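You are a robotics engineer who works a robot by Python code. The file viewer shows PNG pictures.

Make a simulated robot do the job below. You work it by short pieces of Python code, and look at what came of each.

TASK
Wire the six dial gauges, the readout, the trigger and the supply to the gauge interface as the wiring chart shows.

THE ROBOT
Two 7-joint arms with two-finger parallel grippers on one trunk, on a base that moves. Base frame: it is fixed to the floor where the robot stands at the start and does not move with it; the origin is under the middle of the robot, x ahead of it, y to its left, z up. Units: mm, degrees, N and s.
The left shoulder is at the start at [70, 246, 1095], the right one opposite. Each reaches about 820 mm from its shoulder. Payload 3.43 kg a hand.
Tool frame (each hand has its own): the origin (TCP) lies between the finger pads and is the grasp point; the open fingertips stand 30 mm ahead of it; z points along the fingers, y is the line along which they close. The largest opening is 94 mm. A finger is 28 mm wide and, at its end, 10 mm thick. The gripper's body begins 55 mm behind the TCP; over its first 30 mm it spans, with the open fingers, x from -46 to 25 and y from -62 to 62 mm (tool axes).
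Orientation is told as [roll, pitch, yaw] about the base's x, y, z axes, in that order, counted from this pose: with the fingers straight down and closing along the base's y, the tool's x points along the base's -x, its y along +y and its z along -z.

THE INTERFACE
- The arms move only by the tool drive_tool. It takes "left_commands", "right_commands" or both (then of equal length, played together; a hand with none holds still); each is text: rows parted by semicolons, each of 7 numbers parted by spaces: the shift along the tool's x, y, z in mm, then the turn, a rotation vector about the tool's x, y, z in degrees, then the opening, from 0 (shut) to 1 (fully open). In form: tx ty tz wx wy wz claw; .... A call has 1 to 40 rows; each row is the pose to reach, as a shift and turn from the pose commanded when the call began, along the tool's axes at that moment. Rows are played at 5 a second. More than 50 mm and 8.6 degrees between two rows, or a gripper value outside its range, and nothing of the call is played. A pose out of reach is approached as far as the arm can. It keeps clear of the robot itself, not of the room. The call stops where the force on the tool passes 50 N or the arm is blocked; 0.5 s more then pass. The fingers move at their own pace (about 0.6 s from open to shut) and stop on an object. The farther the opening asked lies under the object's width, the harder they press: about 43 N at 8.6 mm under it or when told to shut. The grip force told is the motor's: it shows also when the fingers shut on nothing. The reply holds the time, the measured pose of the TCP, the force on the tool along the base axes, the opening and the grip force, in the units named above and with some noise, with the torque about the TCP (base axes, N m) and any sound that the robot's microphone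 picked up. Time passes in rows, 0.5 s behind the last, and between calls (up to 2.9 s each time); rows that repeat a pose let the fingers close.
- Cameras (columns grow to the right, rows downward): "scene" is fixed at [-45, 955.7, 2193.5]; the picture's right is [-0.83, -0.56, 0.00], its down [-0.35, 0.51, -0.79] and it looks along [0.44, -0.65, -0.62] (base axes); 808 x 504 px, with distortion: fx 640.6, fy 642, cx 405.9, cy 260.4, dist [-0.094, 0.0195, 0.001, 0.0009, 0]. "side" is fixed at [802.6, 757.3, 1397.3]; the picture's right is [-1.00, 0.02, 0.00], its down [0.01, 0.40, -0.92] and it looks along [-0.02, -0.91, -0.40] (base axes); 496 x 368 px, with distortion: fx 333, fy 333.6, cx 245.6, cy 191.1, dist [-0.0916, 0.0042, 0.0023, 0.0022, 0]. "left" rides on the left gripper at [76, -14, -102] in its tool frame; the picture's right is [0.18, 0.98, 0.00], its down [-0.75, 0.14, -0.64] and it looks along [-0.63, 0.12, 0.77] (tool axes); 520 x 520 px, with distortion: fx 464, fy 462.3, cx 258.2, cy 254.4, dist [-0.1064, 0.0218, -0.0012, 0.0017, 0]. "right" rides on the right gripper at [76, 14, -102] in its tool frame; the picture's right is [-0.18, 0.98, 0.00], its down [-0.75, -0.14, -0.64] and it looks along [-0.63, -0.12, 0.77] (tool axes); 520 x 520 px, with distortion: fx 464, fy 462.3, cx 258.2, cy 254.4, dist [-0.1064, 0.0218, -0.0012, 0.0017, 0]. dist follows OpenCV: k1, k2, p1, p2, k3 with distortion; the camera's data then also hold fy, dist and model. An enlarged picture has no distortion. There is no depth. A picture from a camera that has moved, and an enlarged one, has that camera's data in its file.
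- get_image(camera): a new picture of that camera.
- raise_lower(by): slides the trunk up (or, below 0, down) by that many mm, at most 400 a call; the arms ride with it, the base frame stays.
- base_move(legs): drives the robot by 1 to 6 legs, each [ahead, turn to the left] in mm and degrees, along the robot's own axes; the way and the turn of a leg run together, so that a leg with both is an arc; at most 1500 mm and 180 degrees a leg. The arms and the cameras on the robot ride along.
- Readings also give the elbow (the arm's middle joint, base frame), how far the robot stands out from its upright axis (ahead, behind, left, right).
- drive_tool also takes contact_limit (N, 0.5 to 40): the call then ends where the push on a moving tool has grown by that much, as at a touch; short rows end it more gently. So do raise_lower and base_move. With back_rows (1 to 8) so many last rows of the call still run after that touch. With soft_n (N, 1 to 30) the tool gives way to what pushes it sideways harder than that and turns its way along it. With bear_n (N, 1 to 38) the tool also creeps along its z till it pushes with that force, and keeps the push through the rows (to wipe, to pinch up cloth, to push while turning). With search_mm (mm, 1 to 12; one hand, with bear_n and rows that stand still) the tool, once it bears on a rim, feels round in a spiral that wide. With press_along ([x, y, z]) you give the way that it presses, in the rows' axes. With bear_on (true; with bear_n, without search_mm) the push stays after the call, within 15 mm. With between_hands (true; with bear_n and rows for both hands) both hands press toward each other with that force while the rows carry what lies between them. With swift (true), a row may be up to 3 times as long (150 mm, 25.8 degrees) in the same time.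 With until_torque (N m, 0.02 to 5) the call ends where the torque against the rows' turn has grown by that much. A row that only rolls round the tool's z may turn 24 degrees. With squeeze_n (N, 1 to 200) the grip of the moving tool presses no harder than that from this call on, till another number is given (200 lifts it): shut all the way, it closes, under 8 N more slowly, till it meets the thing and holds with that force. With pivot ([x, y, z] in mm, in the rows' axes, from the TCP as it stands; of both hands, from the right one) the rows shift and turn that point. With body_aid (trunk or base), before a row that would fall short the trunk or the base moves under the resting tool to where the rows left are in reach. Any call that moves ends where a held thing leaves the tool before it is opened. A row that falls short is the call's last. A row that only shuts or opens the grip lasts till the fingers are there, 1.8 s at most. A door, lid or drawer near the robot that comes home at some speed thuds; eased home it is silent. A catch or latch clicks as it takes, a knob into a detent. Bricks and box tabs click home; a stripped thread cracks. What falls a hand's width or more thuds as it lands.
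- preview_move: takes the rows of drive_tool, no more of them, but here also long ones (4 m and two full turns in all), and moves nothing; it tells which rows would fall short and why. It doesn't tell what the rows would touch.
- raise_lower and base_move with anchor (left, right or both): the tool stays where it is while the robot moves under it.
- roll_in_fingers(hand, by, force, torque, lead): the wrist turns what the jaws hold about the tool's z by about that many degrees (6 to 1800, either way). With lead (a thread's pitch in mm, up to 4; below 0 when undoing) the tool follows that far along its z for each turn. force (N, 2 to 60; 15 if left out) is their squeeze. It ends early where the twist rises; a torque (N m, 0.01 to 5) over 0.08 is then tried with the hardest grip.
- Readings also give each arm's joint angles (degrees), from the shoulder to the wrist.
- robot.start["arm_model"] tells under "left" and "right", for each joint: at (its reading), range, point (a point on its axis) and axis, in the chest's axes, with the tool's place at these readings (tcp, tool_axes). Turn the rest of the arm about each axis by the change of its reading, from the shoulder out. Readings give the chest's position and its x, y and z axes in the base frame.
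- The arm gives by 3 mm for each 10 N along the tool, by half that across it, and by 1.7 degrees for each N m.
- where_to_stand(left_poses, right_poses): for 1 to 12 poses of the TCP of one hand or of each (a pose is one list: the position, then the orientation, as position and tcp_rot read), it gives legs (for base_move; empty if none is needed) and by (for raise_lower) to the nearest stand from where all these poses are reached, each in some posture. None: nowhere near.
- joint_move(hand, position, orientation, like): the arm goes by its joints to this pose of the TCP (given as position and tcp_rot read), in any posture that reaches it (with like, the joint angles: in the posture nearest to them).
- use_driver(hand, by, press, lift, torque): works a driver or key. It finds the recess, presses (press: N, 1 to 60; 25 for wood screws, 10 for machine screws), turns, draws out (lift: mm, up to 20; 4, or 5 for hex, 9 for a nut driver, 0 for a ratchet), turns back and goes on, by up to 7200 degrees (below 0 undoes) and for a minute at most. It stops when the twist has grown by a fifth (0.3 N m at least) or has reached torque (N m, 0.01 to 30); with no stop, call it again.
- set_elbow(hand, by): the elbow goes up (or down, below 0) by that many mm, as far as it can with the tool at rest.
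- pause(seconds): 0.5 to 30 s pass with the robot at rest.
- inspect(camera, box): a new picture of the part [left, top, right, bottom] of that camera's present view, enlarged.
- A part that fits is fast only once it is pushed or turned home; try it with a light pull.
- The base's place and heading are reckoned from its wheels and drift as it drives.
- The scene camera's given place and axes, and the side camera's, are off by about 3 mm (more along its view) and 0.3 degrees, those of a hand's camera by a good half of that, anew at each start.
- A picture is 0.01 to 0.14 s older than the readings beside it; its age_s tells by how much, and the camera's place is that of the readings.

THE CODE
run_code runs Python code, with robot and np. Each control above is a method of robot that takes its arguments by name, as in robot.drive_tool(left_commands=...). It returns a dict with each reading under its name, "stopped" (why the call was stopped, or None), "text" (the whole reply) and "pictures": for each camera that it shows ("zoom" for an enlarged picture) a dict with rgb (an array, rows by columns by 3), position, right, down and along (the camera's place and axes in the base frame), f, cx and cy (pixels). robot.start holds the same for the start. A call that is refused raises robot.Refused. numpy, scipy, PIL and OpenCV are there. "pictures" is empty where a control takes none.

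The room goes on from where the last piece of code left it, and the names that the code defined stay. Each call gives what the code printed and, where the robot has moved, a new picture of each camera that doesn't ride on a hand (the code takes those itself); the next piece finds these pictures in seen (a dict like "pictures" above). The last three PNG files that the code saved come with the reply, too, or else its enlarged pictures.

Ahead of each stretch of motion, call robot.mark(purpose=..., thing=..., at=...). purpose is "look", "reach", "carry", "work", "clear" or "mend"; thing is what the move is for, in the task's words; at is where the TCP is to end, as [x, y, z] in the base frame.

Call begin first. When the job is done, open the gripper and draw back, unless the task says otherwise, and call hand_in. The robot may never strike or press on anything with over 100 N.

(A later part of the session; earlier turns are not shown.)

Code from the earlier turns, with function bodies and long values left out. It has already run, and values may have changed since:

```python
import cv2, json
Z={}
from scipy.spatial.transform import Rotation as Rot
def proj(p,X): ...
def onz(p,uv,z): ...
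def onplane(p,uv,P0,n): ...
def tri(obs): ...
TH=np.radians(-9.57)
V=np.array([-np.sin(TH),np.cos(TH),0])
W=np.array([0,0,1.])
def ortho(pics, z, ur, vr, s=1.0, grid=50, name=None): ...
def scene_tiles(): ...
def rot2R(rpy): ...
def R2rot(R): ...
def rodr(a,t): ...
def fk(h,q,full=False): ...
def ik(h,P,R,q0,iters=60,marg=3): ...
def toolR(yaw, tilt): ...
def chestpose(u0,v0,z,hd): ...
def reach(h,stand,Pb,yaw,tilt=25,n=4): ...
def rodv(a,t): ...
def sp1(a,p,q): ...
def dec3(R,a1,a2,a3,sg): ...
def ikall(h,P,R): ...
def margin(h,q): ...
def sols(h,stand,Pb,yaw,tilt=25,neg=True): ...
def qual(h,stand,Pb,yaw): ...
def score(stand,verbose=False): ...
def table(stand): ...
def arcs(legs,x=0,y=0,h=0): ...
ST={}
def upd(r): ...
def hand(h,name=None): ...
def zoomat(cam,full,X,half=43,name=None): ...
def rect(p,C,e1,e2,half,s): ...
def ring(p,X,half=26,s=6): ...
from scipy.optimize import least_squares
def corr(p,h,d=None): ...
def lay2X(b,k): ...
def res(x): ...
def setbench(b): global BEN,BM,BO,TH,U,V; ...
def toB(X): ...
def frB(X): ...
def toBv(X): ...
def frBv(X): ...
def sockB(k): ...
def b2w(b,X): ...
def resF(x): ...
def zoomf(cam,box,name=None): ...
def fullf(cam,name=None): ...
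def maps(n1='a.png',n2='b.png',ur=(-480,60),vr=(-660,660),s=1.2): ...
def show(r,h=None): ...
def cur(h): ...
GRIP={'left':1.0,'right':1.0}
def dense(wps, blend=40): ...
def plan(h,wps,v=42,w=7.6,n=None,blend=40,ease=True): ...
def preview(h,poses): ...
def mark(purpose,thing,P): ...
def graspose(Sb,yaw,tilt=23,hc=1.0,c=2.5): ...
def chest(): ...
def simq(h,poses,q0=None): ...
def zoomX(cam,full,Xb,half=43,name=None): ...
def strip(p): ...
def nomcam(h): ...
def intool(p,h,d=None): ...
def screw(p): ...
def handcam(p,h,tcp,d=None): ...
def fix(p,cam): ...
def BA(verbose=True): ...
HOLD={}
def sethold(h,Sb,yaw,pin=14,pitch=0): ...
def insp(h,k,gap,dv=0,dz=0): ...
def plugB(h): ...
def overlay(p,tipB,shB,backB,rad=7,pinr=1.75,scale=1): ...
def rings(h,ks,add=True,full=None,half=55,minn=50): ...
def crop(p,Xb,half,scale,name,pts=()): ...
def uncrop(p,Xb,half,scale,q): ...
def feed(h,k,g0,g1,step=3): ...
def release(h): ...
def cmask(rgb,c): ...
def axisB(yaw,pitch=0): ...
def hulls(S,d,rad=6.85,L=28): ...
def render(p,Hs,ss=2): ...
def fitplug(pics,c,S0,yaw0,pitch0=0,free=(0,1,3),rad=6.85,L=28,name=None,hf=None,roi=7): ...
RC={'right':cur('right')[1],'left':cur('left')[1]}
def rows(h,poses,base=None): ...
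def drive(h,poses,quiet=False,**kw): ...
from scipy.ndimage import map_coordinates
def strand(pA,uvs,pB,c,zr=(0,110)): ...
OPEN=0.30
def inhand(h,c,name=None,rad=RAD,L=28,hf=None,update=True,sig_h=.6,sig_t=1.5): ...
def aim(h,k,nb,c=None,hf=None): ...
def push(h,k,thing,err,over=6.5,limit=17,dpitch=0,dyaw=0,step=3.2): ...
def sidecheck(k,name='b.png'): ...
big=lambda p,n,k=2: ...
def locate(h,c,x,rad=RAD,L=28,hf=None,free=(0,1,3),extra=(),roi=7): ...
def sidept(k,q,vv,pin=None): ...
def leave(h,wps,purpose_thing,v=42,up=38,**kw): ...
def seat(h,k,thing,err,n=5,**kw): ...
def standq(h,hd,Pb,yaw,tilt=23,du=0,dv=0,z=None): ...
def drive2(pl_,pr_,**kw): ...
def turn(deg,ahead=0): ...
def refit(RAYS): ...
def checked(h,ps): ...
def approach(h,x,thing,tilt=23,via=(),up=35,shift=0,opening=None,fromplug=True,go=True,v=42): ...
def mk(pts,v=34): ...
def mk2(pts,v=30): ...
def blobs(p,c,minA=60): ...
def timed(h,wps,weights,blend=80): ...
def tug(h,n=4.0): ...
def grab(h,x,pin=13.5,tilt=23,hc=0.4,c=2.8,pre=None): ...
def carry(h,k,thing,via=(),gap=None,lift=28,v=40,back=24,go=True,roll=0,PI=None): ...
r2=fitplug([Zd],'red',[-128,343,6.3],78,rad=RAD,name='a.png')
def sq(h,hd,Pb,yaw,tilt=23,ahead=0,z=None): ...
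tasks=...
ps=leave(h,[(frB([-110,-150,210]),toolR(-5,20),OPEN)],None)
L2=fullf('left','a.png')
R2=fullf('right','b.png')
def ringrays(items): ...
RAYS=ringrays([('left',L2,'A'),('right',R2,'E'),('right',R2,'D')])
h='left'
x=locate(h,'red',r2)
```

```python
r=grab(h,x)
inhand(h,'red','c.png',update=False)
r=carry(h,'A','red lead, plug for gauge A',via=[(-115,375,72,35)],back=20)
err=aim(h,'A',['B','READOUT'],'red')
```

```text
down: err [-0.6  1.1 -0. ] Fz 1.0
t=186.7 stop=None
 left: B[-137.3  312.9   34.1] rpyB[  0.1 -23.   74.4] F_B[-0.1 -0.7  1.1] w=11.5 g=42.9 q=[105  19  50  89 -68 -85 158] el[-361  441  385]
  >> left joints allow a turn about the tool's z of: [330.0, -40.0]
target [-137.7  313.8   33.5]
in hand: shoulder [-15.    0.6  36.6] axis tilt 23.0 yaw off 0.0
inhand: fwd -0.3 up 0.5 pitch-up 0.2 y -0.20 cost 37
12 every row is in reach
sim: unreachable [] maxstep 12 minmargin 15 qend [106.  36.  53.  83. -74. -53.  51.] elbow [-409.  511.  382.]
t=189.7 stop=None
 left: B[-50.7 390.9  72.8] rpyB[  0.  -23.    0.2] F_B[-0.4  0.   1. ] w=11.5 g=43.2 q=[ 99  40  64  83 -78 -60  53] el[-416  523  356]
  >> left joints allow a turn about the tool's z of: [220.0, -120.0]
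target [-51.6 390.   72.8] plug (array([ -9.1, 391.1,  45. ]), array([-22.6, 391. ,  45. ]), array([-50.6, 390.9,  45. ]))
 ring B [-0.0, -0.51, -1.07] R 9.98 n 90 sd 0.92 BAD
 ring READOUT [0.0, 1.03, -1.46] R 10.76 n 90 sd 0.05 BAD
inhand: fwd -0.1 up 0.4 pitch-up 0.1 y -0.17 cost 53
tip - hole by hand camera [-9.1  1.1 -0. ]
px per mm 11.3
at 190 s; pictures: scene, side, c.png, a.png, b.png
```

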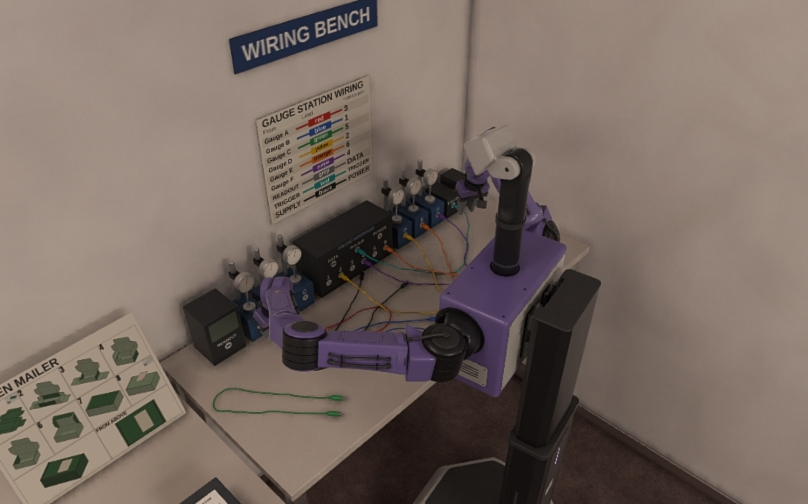

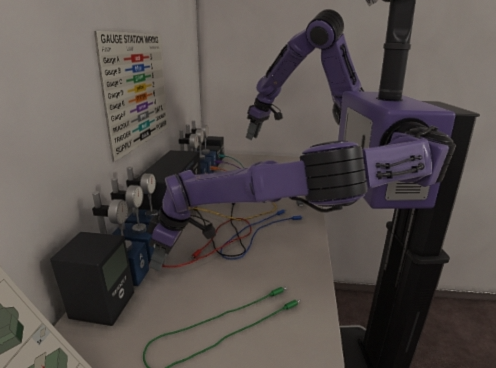

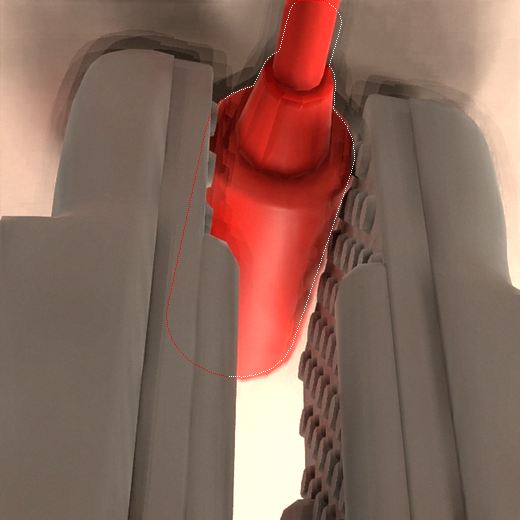

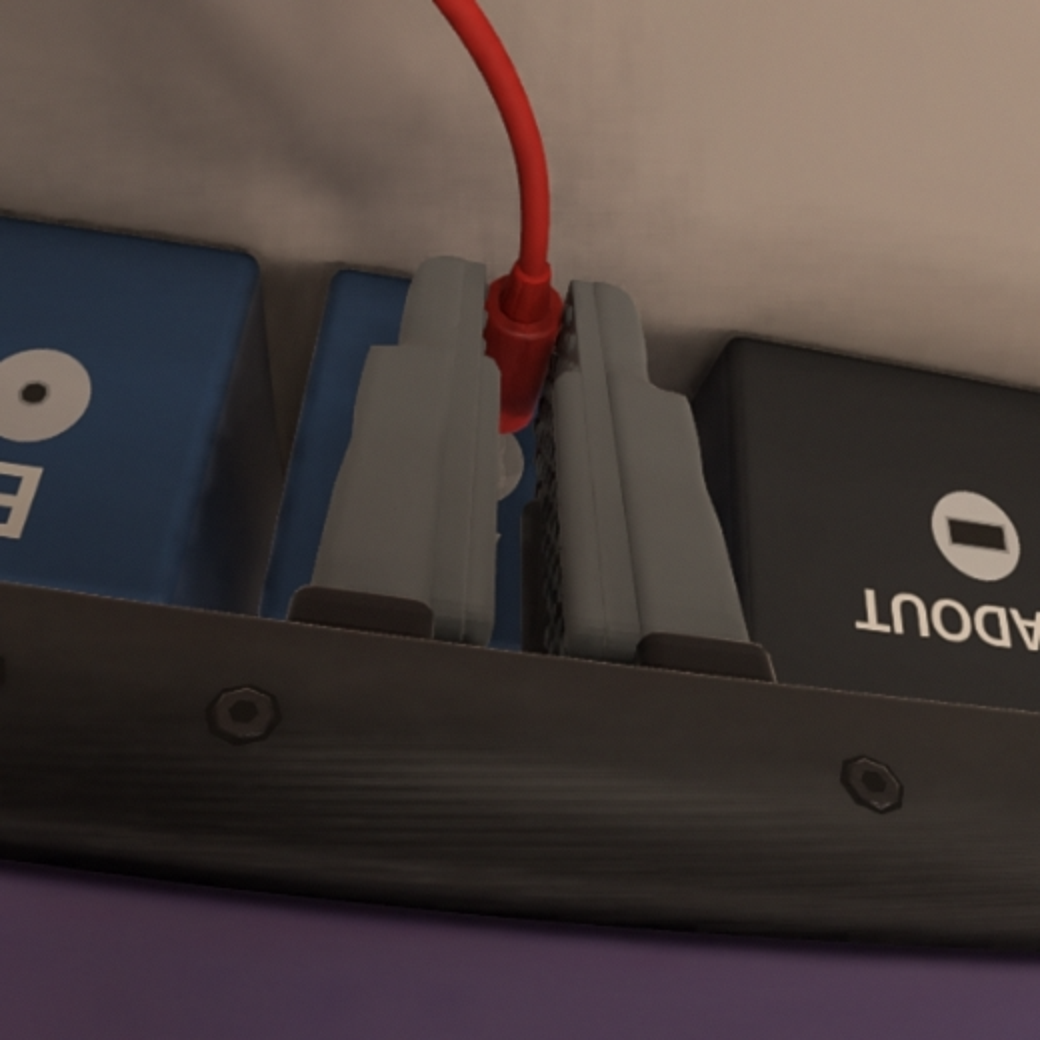

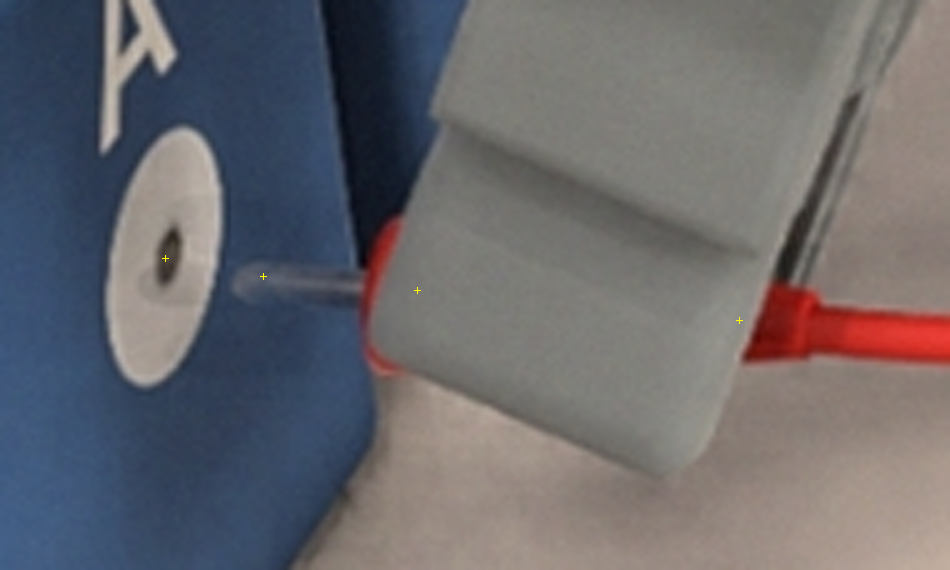

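```python
def ringpts(h,F,k,half=55):
    # edge points of a ring (as rays), robust to partial cover
    X=frB(sockB(k));p=zoomX(h,F,sockB(k),half);s=8;im,g=rect(p,X,-V,-W,16,s);gr=cv2.GaussianBlur(im[...,0].astype(np.float32),(0,0),1.2)
    valid=cv2.erode((im.sum(-1)>0).astype(np.uint8),np.ones((15,15),np.uint8))>0
    th=np.linspace(0,2*np.pi,120,endpoint=False);rr=np.arange(6.5,14.5,.05)*s;c=16*s
    yy=c+np.outer(np.sin(th),rr);xx=c+np.outer(np.cos(th),rr);pr=map_coordinates(gr,[yy,xx],order=1);d=-np.gradient(pr,axis=1)*map_coordinates(valid.astype(float),[yy,xx],order=0)
    j=d.argmax(1);st=d.max(1);pts=X+np.outer(np.cos(th)*rr[j]/s,-V)+np.outer(np.sin(th)*rr[j]/s,-W)
    T_=cur(h);o=p['position'];dd=(pts-o);dt=dd@T_[1];ot=T_[1].T@(o-T_[0]);Y=ot+dt*((14-ot[0])/dt[:,0])[:,None];w2=ST[h+'_gripper_width']/2;sg=1 if h=='right' else -1
    y=Y[:,1]*sg;z=Y[:,2];hid=(z<32)&(((y>w2-2)&(y<w2+17.5))|((y<-w2+7)&(y>-w2-19)))|(z<-44)
    ok=(st>.45*np.percentile(st,90))&~hid
    return [(o,q) for q in pts[ok]]
def offs(h,ks,F=None):
    F=F or fullf(h);D=[]
    for k in ks:
        uv=proj(F,frB(sockB(k)))
        if -15<uv[0]<535 and 0<uv[1]<350: D+=[(k,toB(o),toB(q)) for o,q in ringpts(h,F,k)]
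    C=np.array([sockB(k) for k,o,q in D]);O=np.array([d[1] for d in D]);Q=np.array([d[2] for d in D])
    def f(x):
        X=O+(Q-O)*((x[0]-O[:,0])/(Q-O)[:,0])[:,None];r=np.hypot(X[:,1]-C[:,1]-x[1],X[:,2]-C[:,2]-x[2])-10.53
        return np.r_[r/.15,x[0]/1.5]
    s=least_squares(f,np.zeros(3),loss='cauchy');s=least_squares(f,s.x,loss='cauchy');r=s.fun[:-1]
    print(' offset',np.round(s.x,2).tolist(),{k:(int(sum((np.abs(r)<1.5)&np.array([d[0]==k for d in D]))),sum(d[0]==k for d in D)) for k in ks})
    return s.x
def aim(h,k,nb,c=None,hf=None,cam='side'):
    F=fullf(h,'a.png');off=offs(h,list(dict.fromkeys(nb+[k])),F)
    if c: inhand(h,c,None,hf=hf,update=False)
    t,s_,b=plugB(h);err=t-sockB(k)-off;print('tip - hole by hand camera',err)
    C=sockB(k)+[-22-HOLD[h]['pin']*.4,0,0];Z['sd']=zoomX(cam,fullf(cam),C,41 if cam=='side' else 67)
    sc=Z['sd']['f']/np.linalg.norm(Z['sd']['position']-frB(C));half=int(42*sc);k_=840//(2*half)+1
    crop(Z['sd'],C,half,k_,'b.png',[x-off for x in (t,s_,b)]+[sockB(k)])
    q=lambda X:proj(Z['sd'],frB(X))*k_
    print('px per mm: up',(q(t+[0,0,1])-q(t)),'left',(q(t+[0,1,0])-q(t)))
    return err
err=aim(h,'A',['B','READOUT'])
```

```text
offset [-2.14, -0.67, -0.11] {'B': (17, 86), 'READOUT': (119, 120), 'A': (15, 23)}
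tip - hole by hand camera [-6.9  1.7  0.1]
px per mm: up [-1.5 -9.9] left [-5.1  7.2]
at 190 s; pictures: a.png, b.png
```

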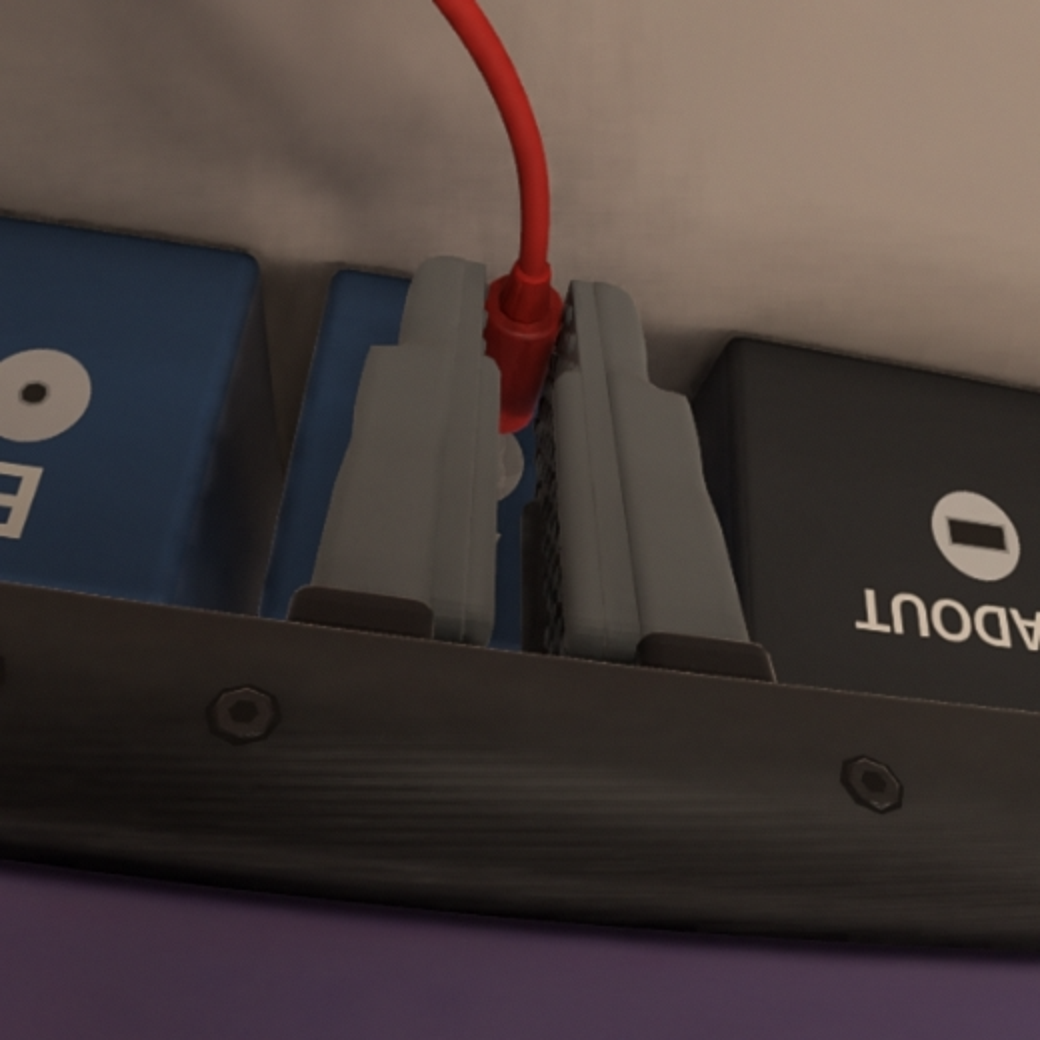

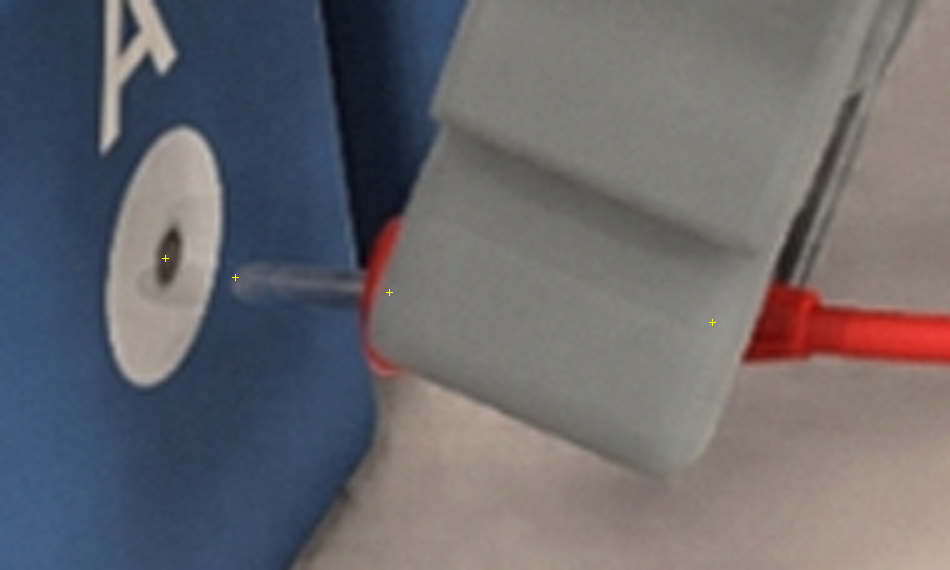

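```python
r=seat(h,'A','red lead into gauge A',[-6.9,1.6,-0.5])
Z['a']=zoomf('side',[160,185,310,296]);big(Z['a'],'a.png')
Z['b']=zoomf('scene',[290,255,450,355],'c.png')
```

```text
t=192.2 stop=None
 left: B[-30.  388.7  73.1] rpyB[  0.2 -22.1   0.1] F_B[-13.1  -1.2  -3.2] w=11.5 g=42.6 q=[ 97  35  64  74 -74 -61  49] el[-401  503  351]
  >> left joints allow a turn about the tool's z of: [220.0, -200.0]
  >> heard: snap
moved [20.6 -2.2  0.3] wanted [20.4 -1.6  0.5] plug [ -2.4 388.9  44.9]
t=193.5 stop=None
 left: B[-30.5 389.3  74. ] rpyB[  0.1 -23.3   0. ] F_B[ 7.4  2.2 -2.7] w=11.5 g=43.0 q=[ 98  36  64  77 -76 -59  50] el[-401  510  353]
  >> left joints allow a turn about the tool's z of: [220.0, -200.0]
pull moved [-0.5  0.6  0.9]
at 193 s; pictures: scene, side, b.png, a.png, c.png
```

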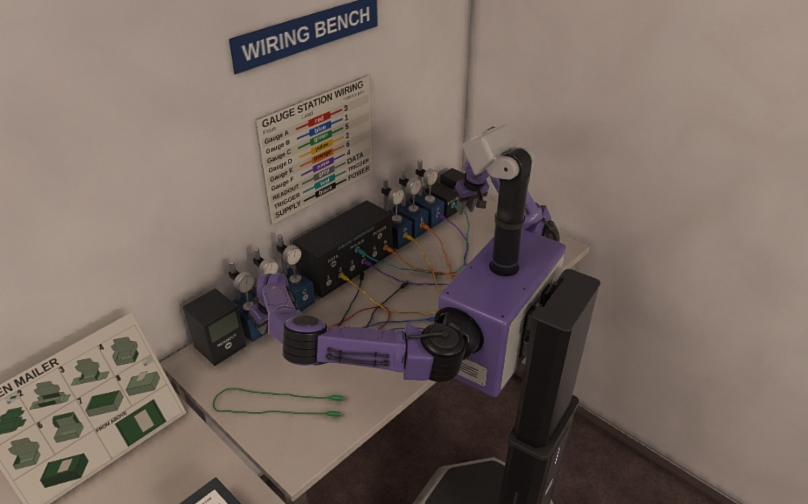

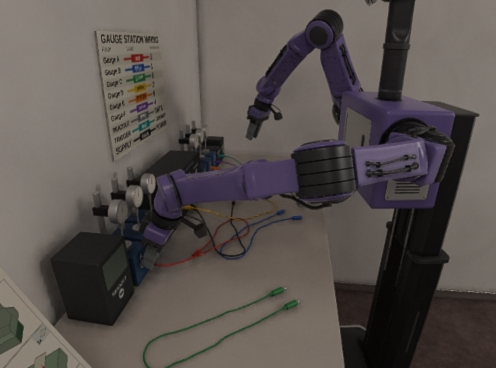

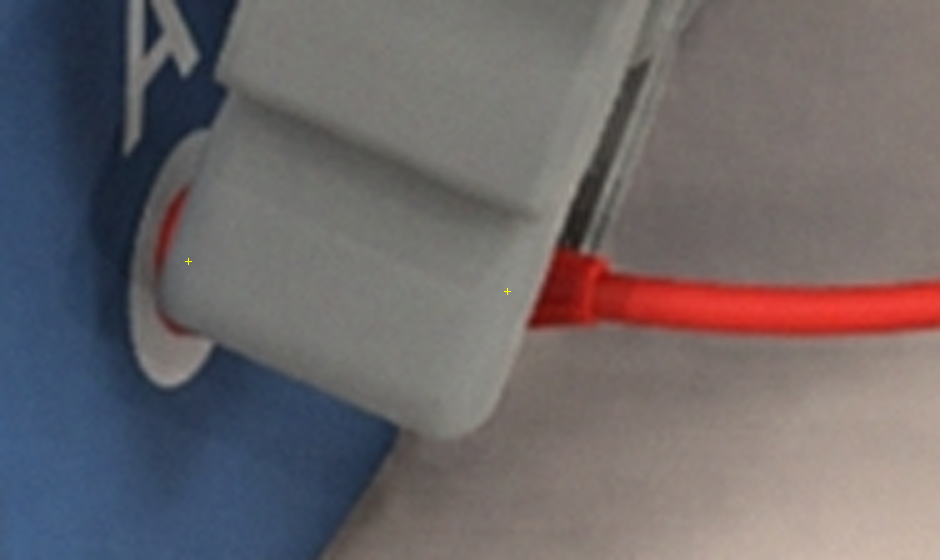

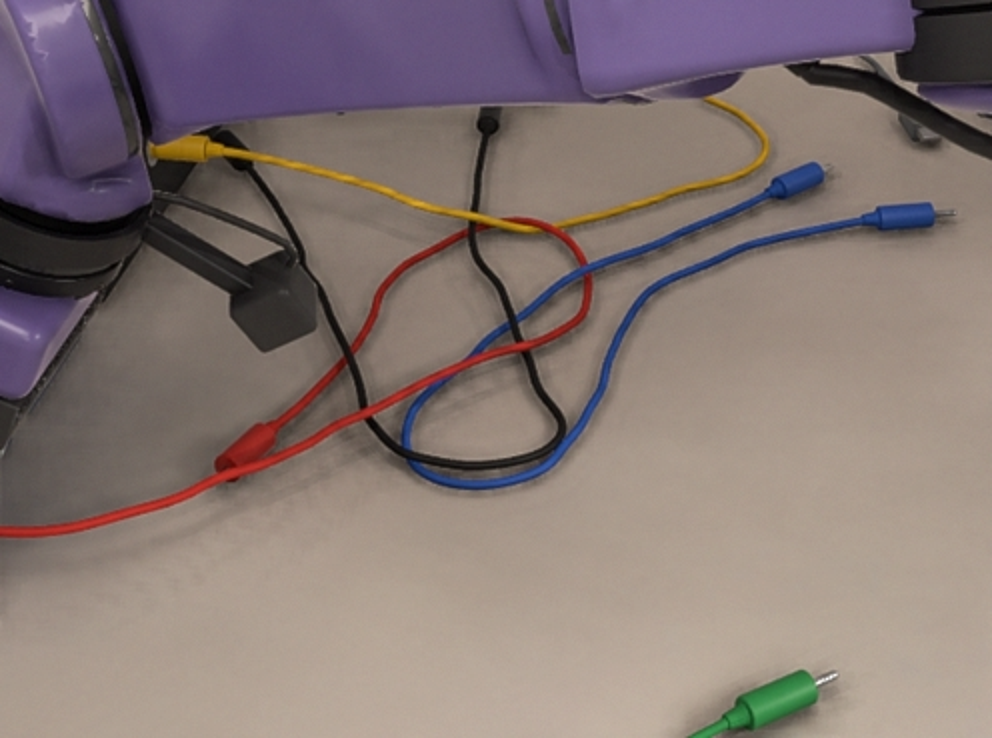

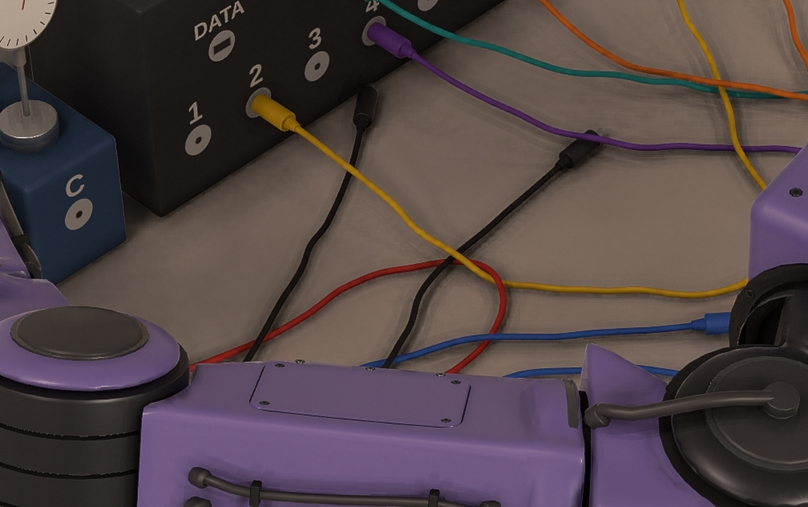

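```python
for uv in [(362,130),(345,185),(325,225),(312,245),(300,280),(275,315),(250,358)]: print(toB(onz(Z['b'],uv,BO[2]+2.5)))
pin0=toB(onz(Z['b'],(308,255),BO[2]+2.5))
def pinchpose(Xb,yaw,tilt=6,hc=0.4):
    R=toolR(yaw,tilt);C1=R@np.array([14,0,30.]);C0=R@np.array([4,0,30.]);P=frB(Xb)-C0;P[2]=BO[2]+hc-C1[2];return P,R
G,GR=pinchpose(pin0,-62)
ps=leave(h,[(frB([-100,270,135]),toolR(-25,15),OPEN,60),(G+W*45,GR,0.25)],None);checked(h,ps)
mark('reach','black lead, to pull its plug away from the interface',G)
r=drive(h,ps);print(toB(G+W*45))
F=fullf(h,'a.png');sidecheck('A','b.png')
```

```text
[-28.7  15.2   2.5]
[-59.9  59.4   2.5]
[-78.4  93.8   2.5]
[-86.1 111.8   2.5]
[-104.1  138.3    2.5]
[-115.9  169.5    2.5]
[-132.6  204.5    2.5]
14 every row is in reach
sim: unreachable [] maxstep 6 minmargin 26 qend [ 96.   3.  69.  65. -51. -80.   9.] elbow [-333.  360.  350.]
t=196.9 stop=None
 left: B[-89.2 120.5  74.5] rpyB[  0.1  -6.2 -62.1] F_B[-0.6 -0.5 -0.3] w=23.5 g=0.0 q=[ 92   5  74  66 -56 -84  11] el[-334  368  335]
  >> left joints allow a turn about the tool's z of: [190.0, -190.0]
[-90.7 119.   76.7]
at 197 s; pictures: scene, side, a.png, b.png
```

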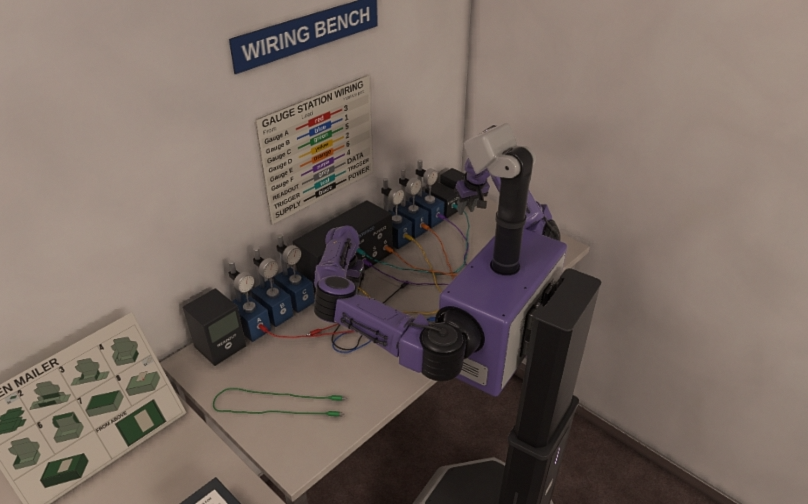

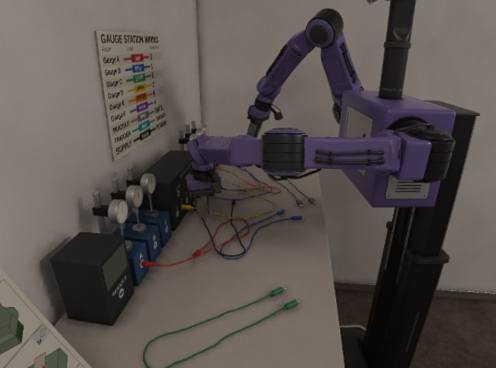

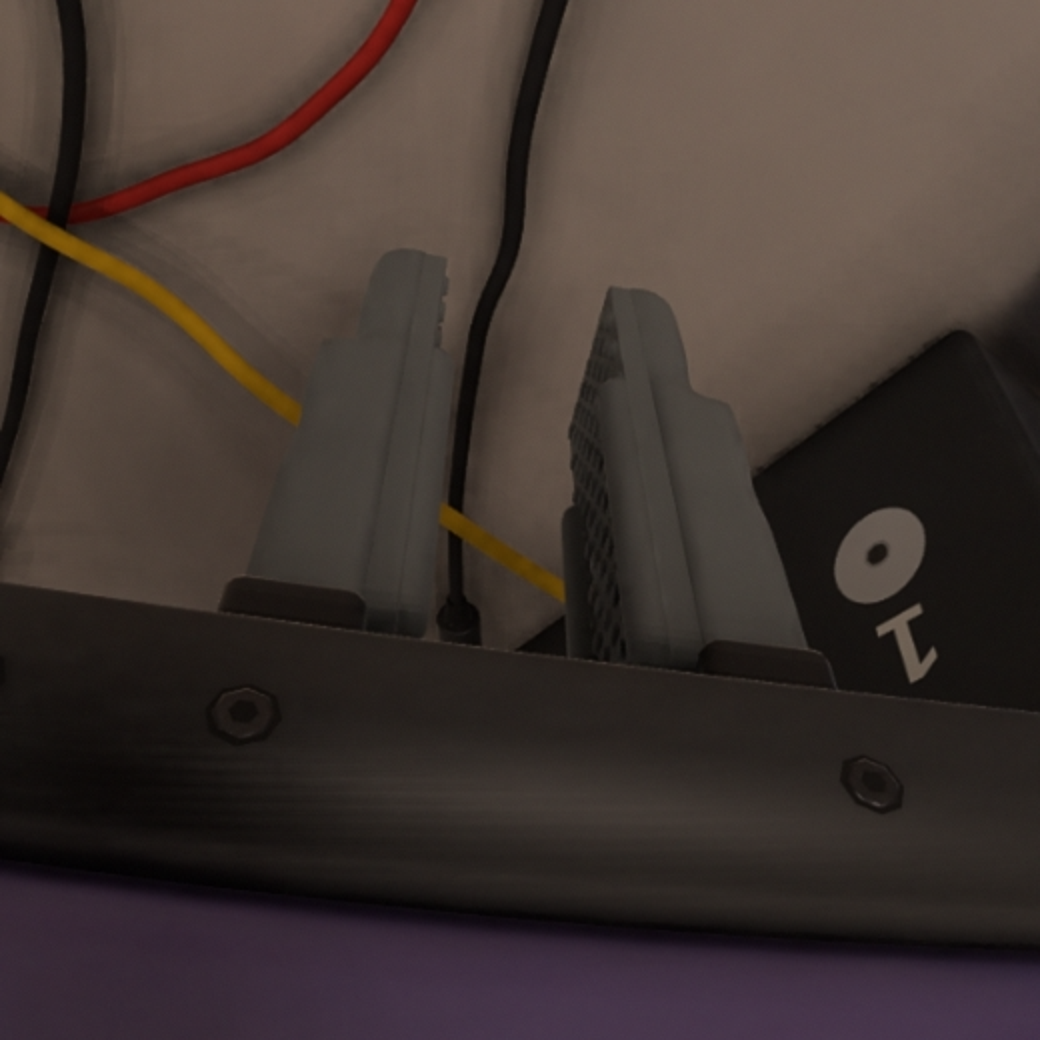

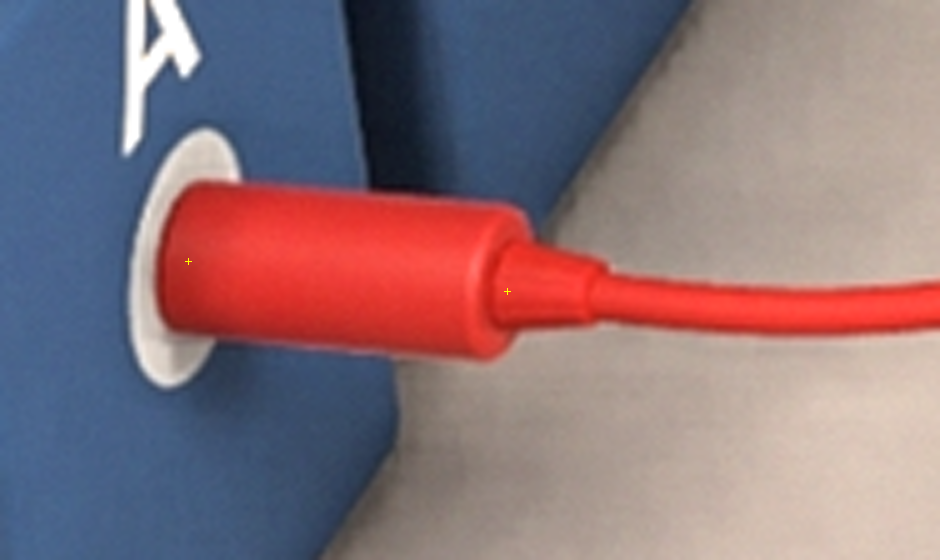

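```python
maps('a.png','b.png')
F=fullf('left','c.png')
```

```text
at 197 s; pictures: a.png, b.png, c.png
```

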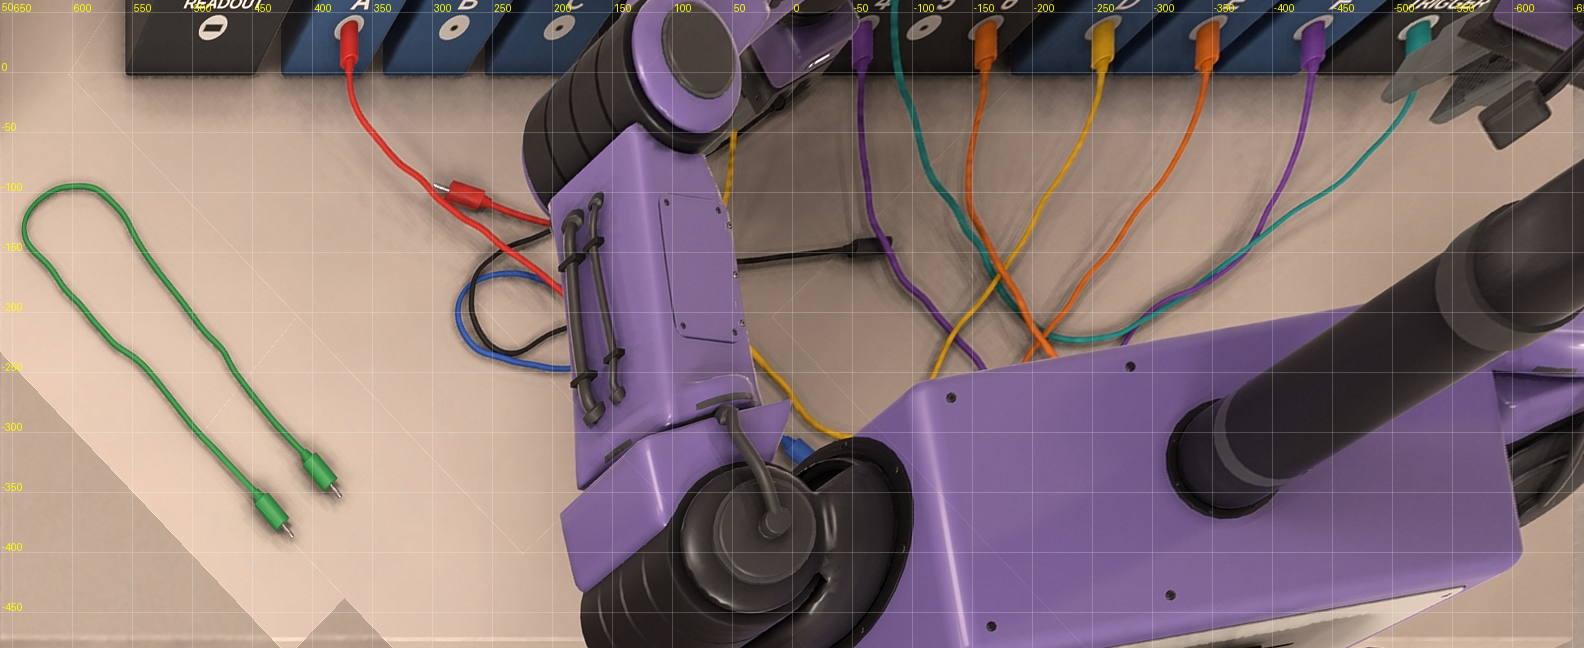

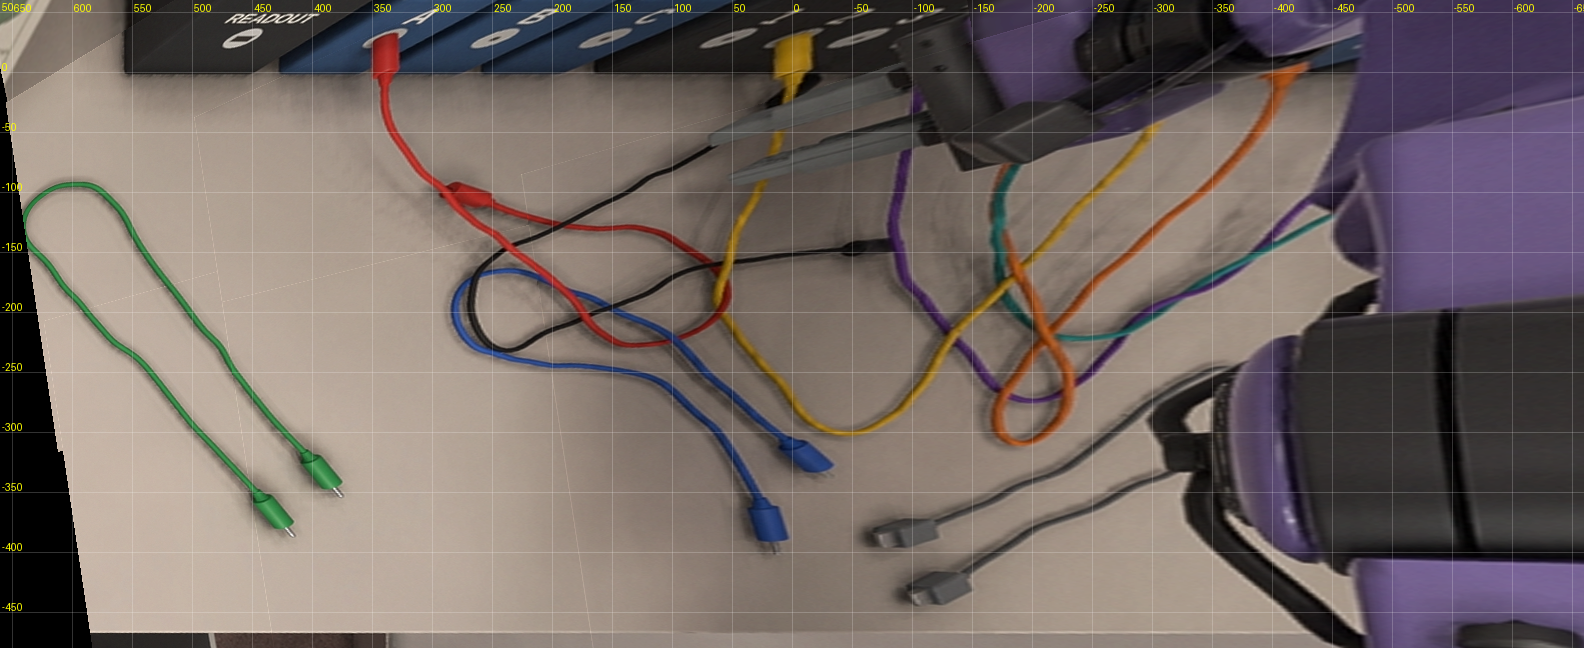

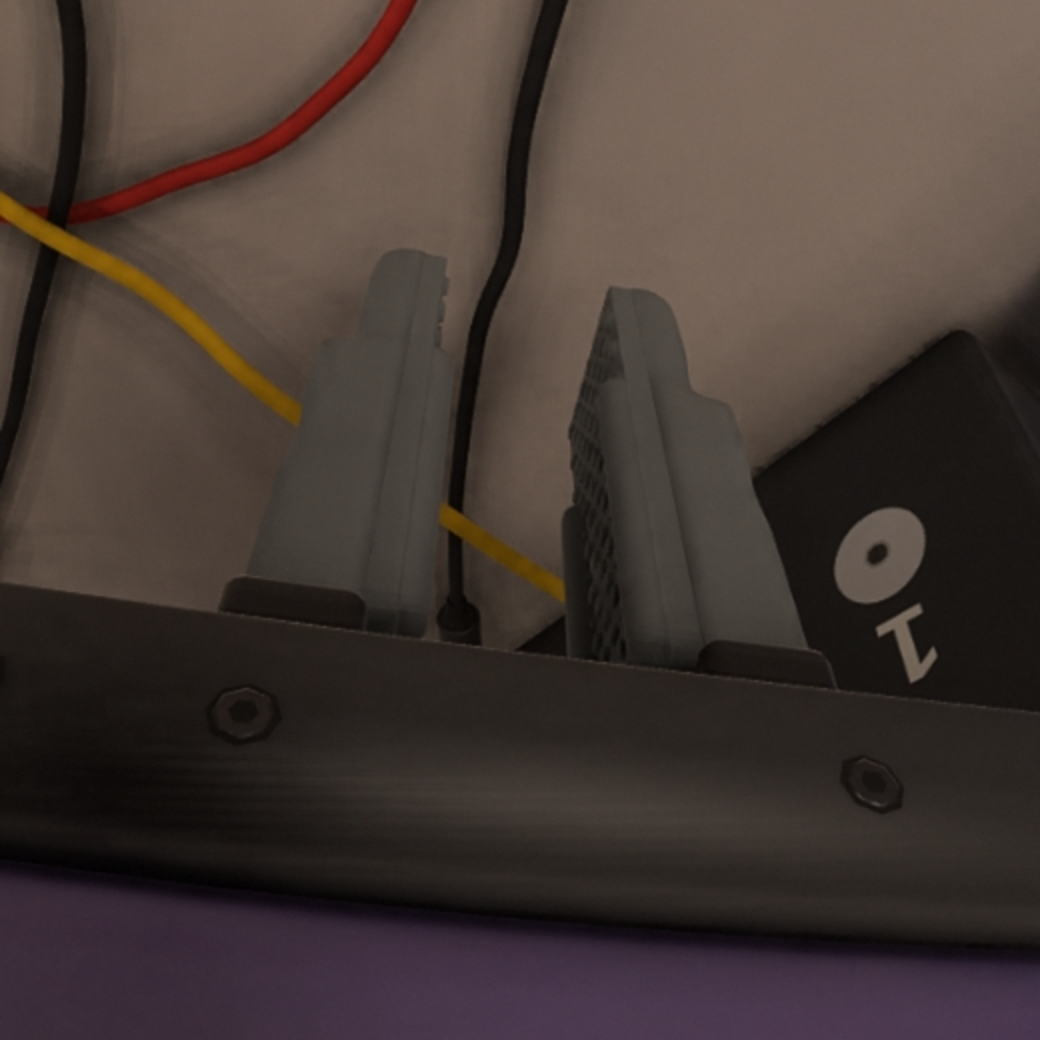

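```python
S1=fullf('side');Zs=zoomX('side',S1,np.array([-110,30,20.]),170,'a.png')
S2=fullf('scene');Zc=zoomX('scene',S2,np.array([-110,30,20.]),170,'b.png')
FR=fullf('right','c.png')
```

```text
at 197 s; pictures: a.png, b.png, c.png
```

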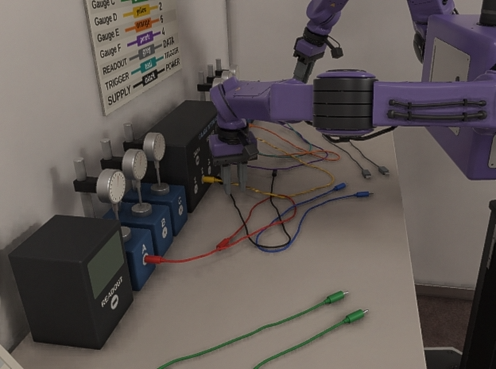

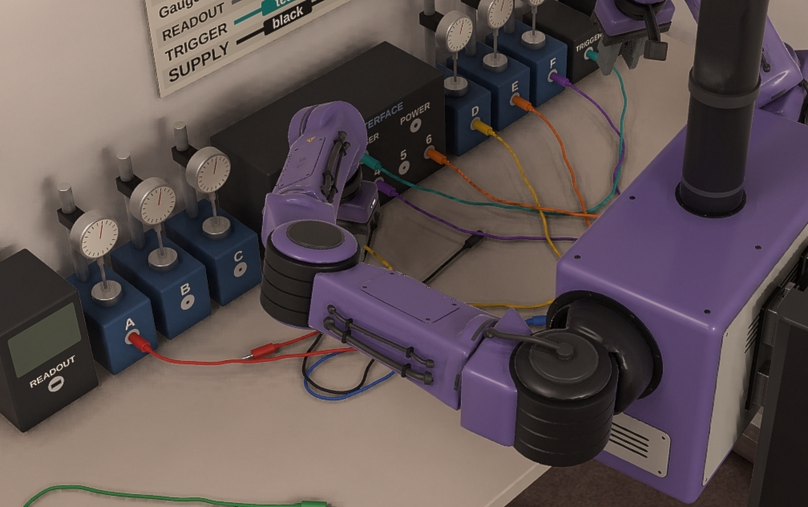

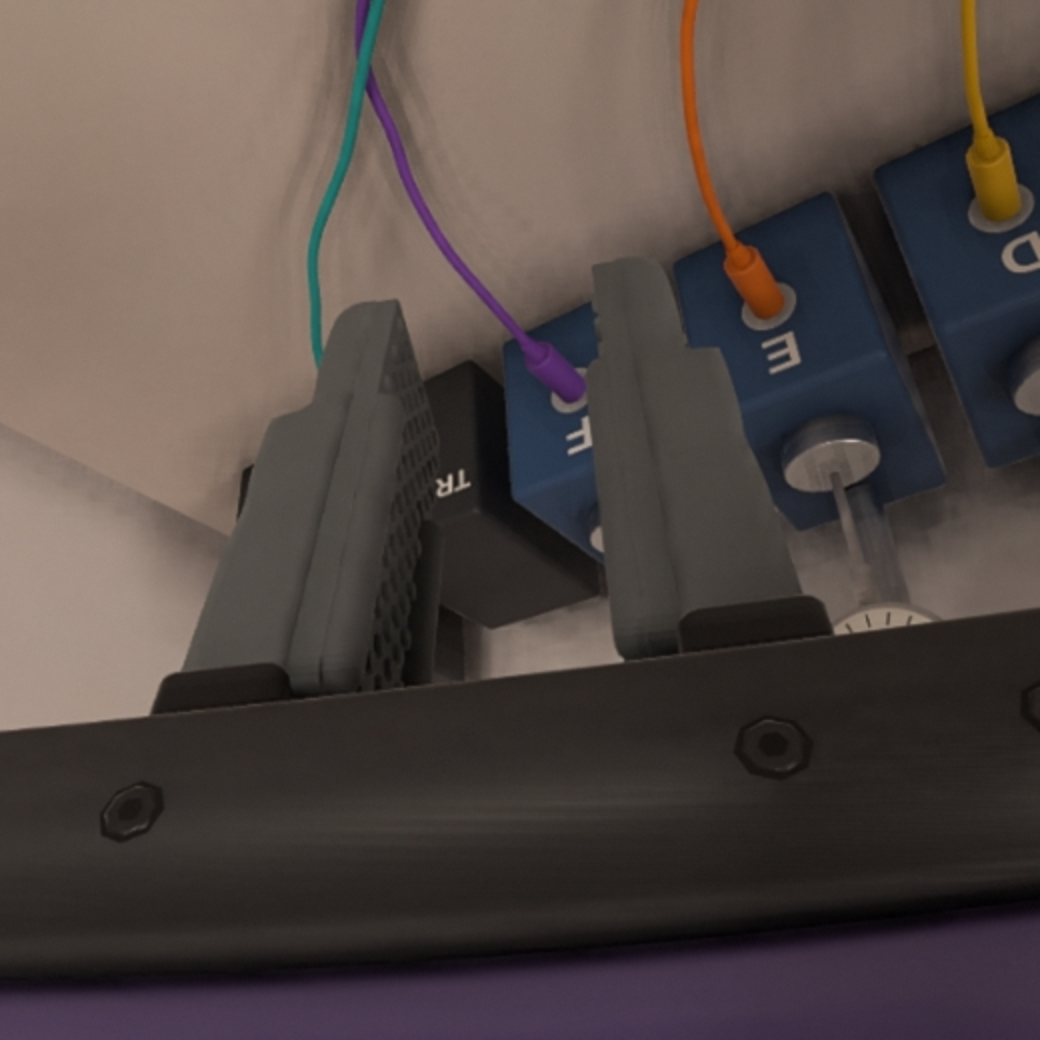

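```python
Zs=zoomf('side',[195,135,315,225],'a.png')
Zc=zoomf('scene',[340,130,560,330],'b.png')
F=fullf('left')
print('yellow from left cam')
strand(F,[(5,103),(30,117),(60,133),(100,165),(145,203),(225,258),(275,291)],Zs,'yellow')
print('teal')
M=cmask(Zc['rgb'],'teal');print(Zc['rgb'].shape,Zs['rgb'].shape)
for x in range(100,M.shape[1]-20,40):
    col=M[:,x]
    if col.max()>.6:
        y=np.argmax(cv2.GaussianBlur(M,(0,0),2)[:,x]);strand(Zc,[(x,y)],Zs,'teal',zr=(0,120))
print('purple')
M=cmask(Zc['rgb'],'purple')
for uv in [(250,262),(300,275),(350,280)]: pass
```

```text
yellow from left cam
(5, 103) [[-169.0, 63.0, 9.0]]
(30, 117) [[-158.0, 67.0, 14.0]]
(60, 133) [[-145.0, 70.0, 18.0]]
(100, 165) [[-127.0, 70.0, 22.0]]
(145, 203) [[-106.0, 71.0, 30.0]]
(225, 258) [[-70.0, 75.0, 40.0]]
(275, 291) [[-43.0, 74.0, 42.0]]
teal
(507, 808, 3) (369, 496, 3)
(100, np.int64(123)) []
(180, np.int64(310)) []
(220, np.int64(333)) []
(260, np.int64(346)) []
(300, np.int64(353)) [[-131.0, -101.0, 38.0]]
(340, np.int64(226)) []
(420, np.int64(194)) []
purple
at 197 s; pictures: a.png, b.png
```

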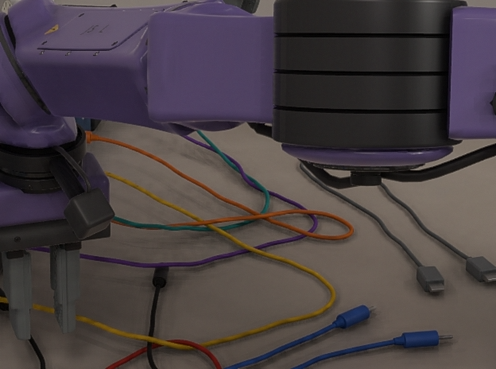

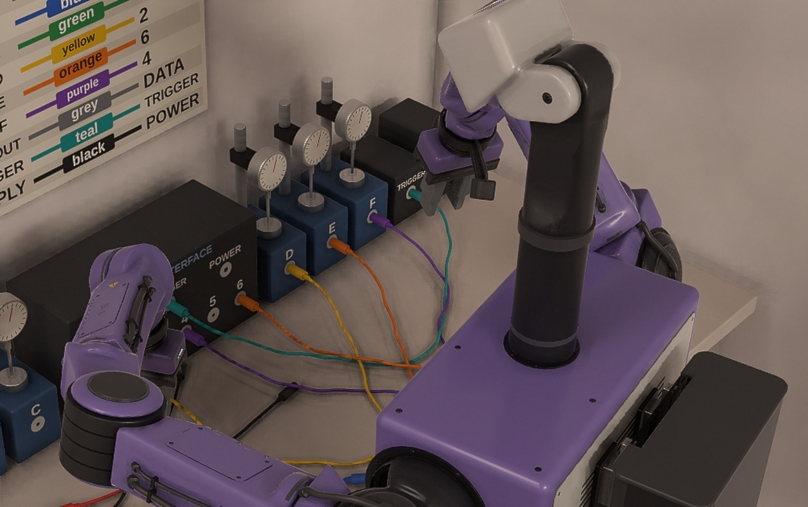

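```python
h='left'
print(toB(G),toB(cur(h)[0]))
E1=pinchpose(np.array([-128,96,0]),-60,hc=15);E2=pinchpose(np.array([-165,84,0]),-56,hc=17);E3=pinchpose(np.array([-192,80,0]),-52,hc=14)
ps=plan(h,[(G,GR,GRIP[h]),(G+W*10,GR,0,5),(*E1,0,20),(*E2,0,20),(*E3,0)],v=25);checked(h,ps)
ps=plan(h,[(G,GR,GRIP[h])],v=18)
r=drive(h,ps,quiet=True);P,R=cur(h);e=G-P;Fz=r[h+'_contact_force'][2];print('down: err',toBv(e),'Fz',Fz)
e[:2]=0
if Fz>2: e[2]=Fz*.2
if abs(e[2])>.6: ps=[(P+e,RC[h],GRIP[h]*.85),(P+e,RC[h],0.)]
else: ps=[(P,RC[h],0.)]
r=drive(h,ps)
F=fullf(h,'a.png')
```

```text
[-90.7 119.   31.7] [-89.2 120.5  74.5]
8 every row is in reach
sim: unreachable [] maxstep 8 minmargin 27 qend [ 90.   9.  74.  90. -69. -80.  42.] elbow [-339.  388.  328.]
down: err [-0.8  0.7 -1.5] Fz -0.2
t=199.0 stop=None
 left: B[-91.6 117.7  30.7] rpyB[  0.1  -6.2 -62.1] F_B[0.6 0.5 1.8] w=2.6 g=42.8 q=[ 88   3  73  63 -60 -80   9] el[-334  356  315]
  >> left joints allow a turn about the tool's z of: [180.0, -190.0]
at 199 s; pictures: scene, side, a.png
```

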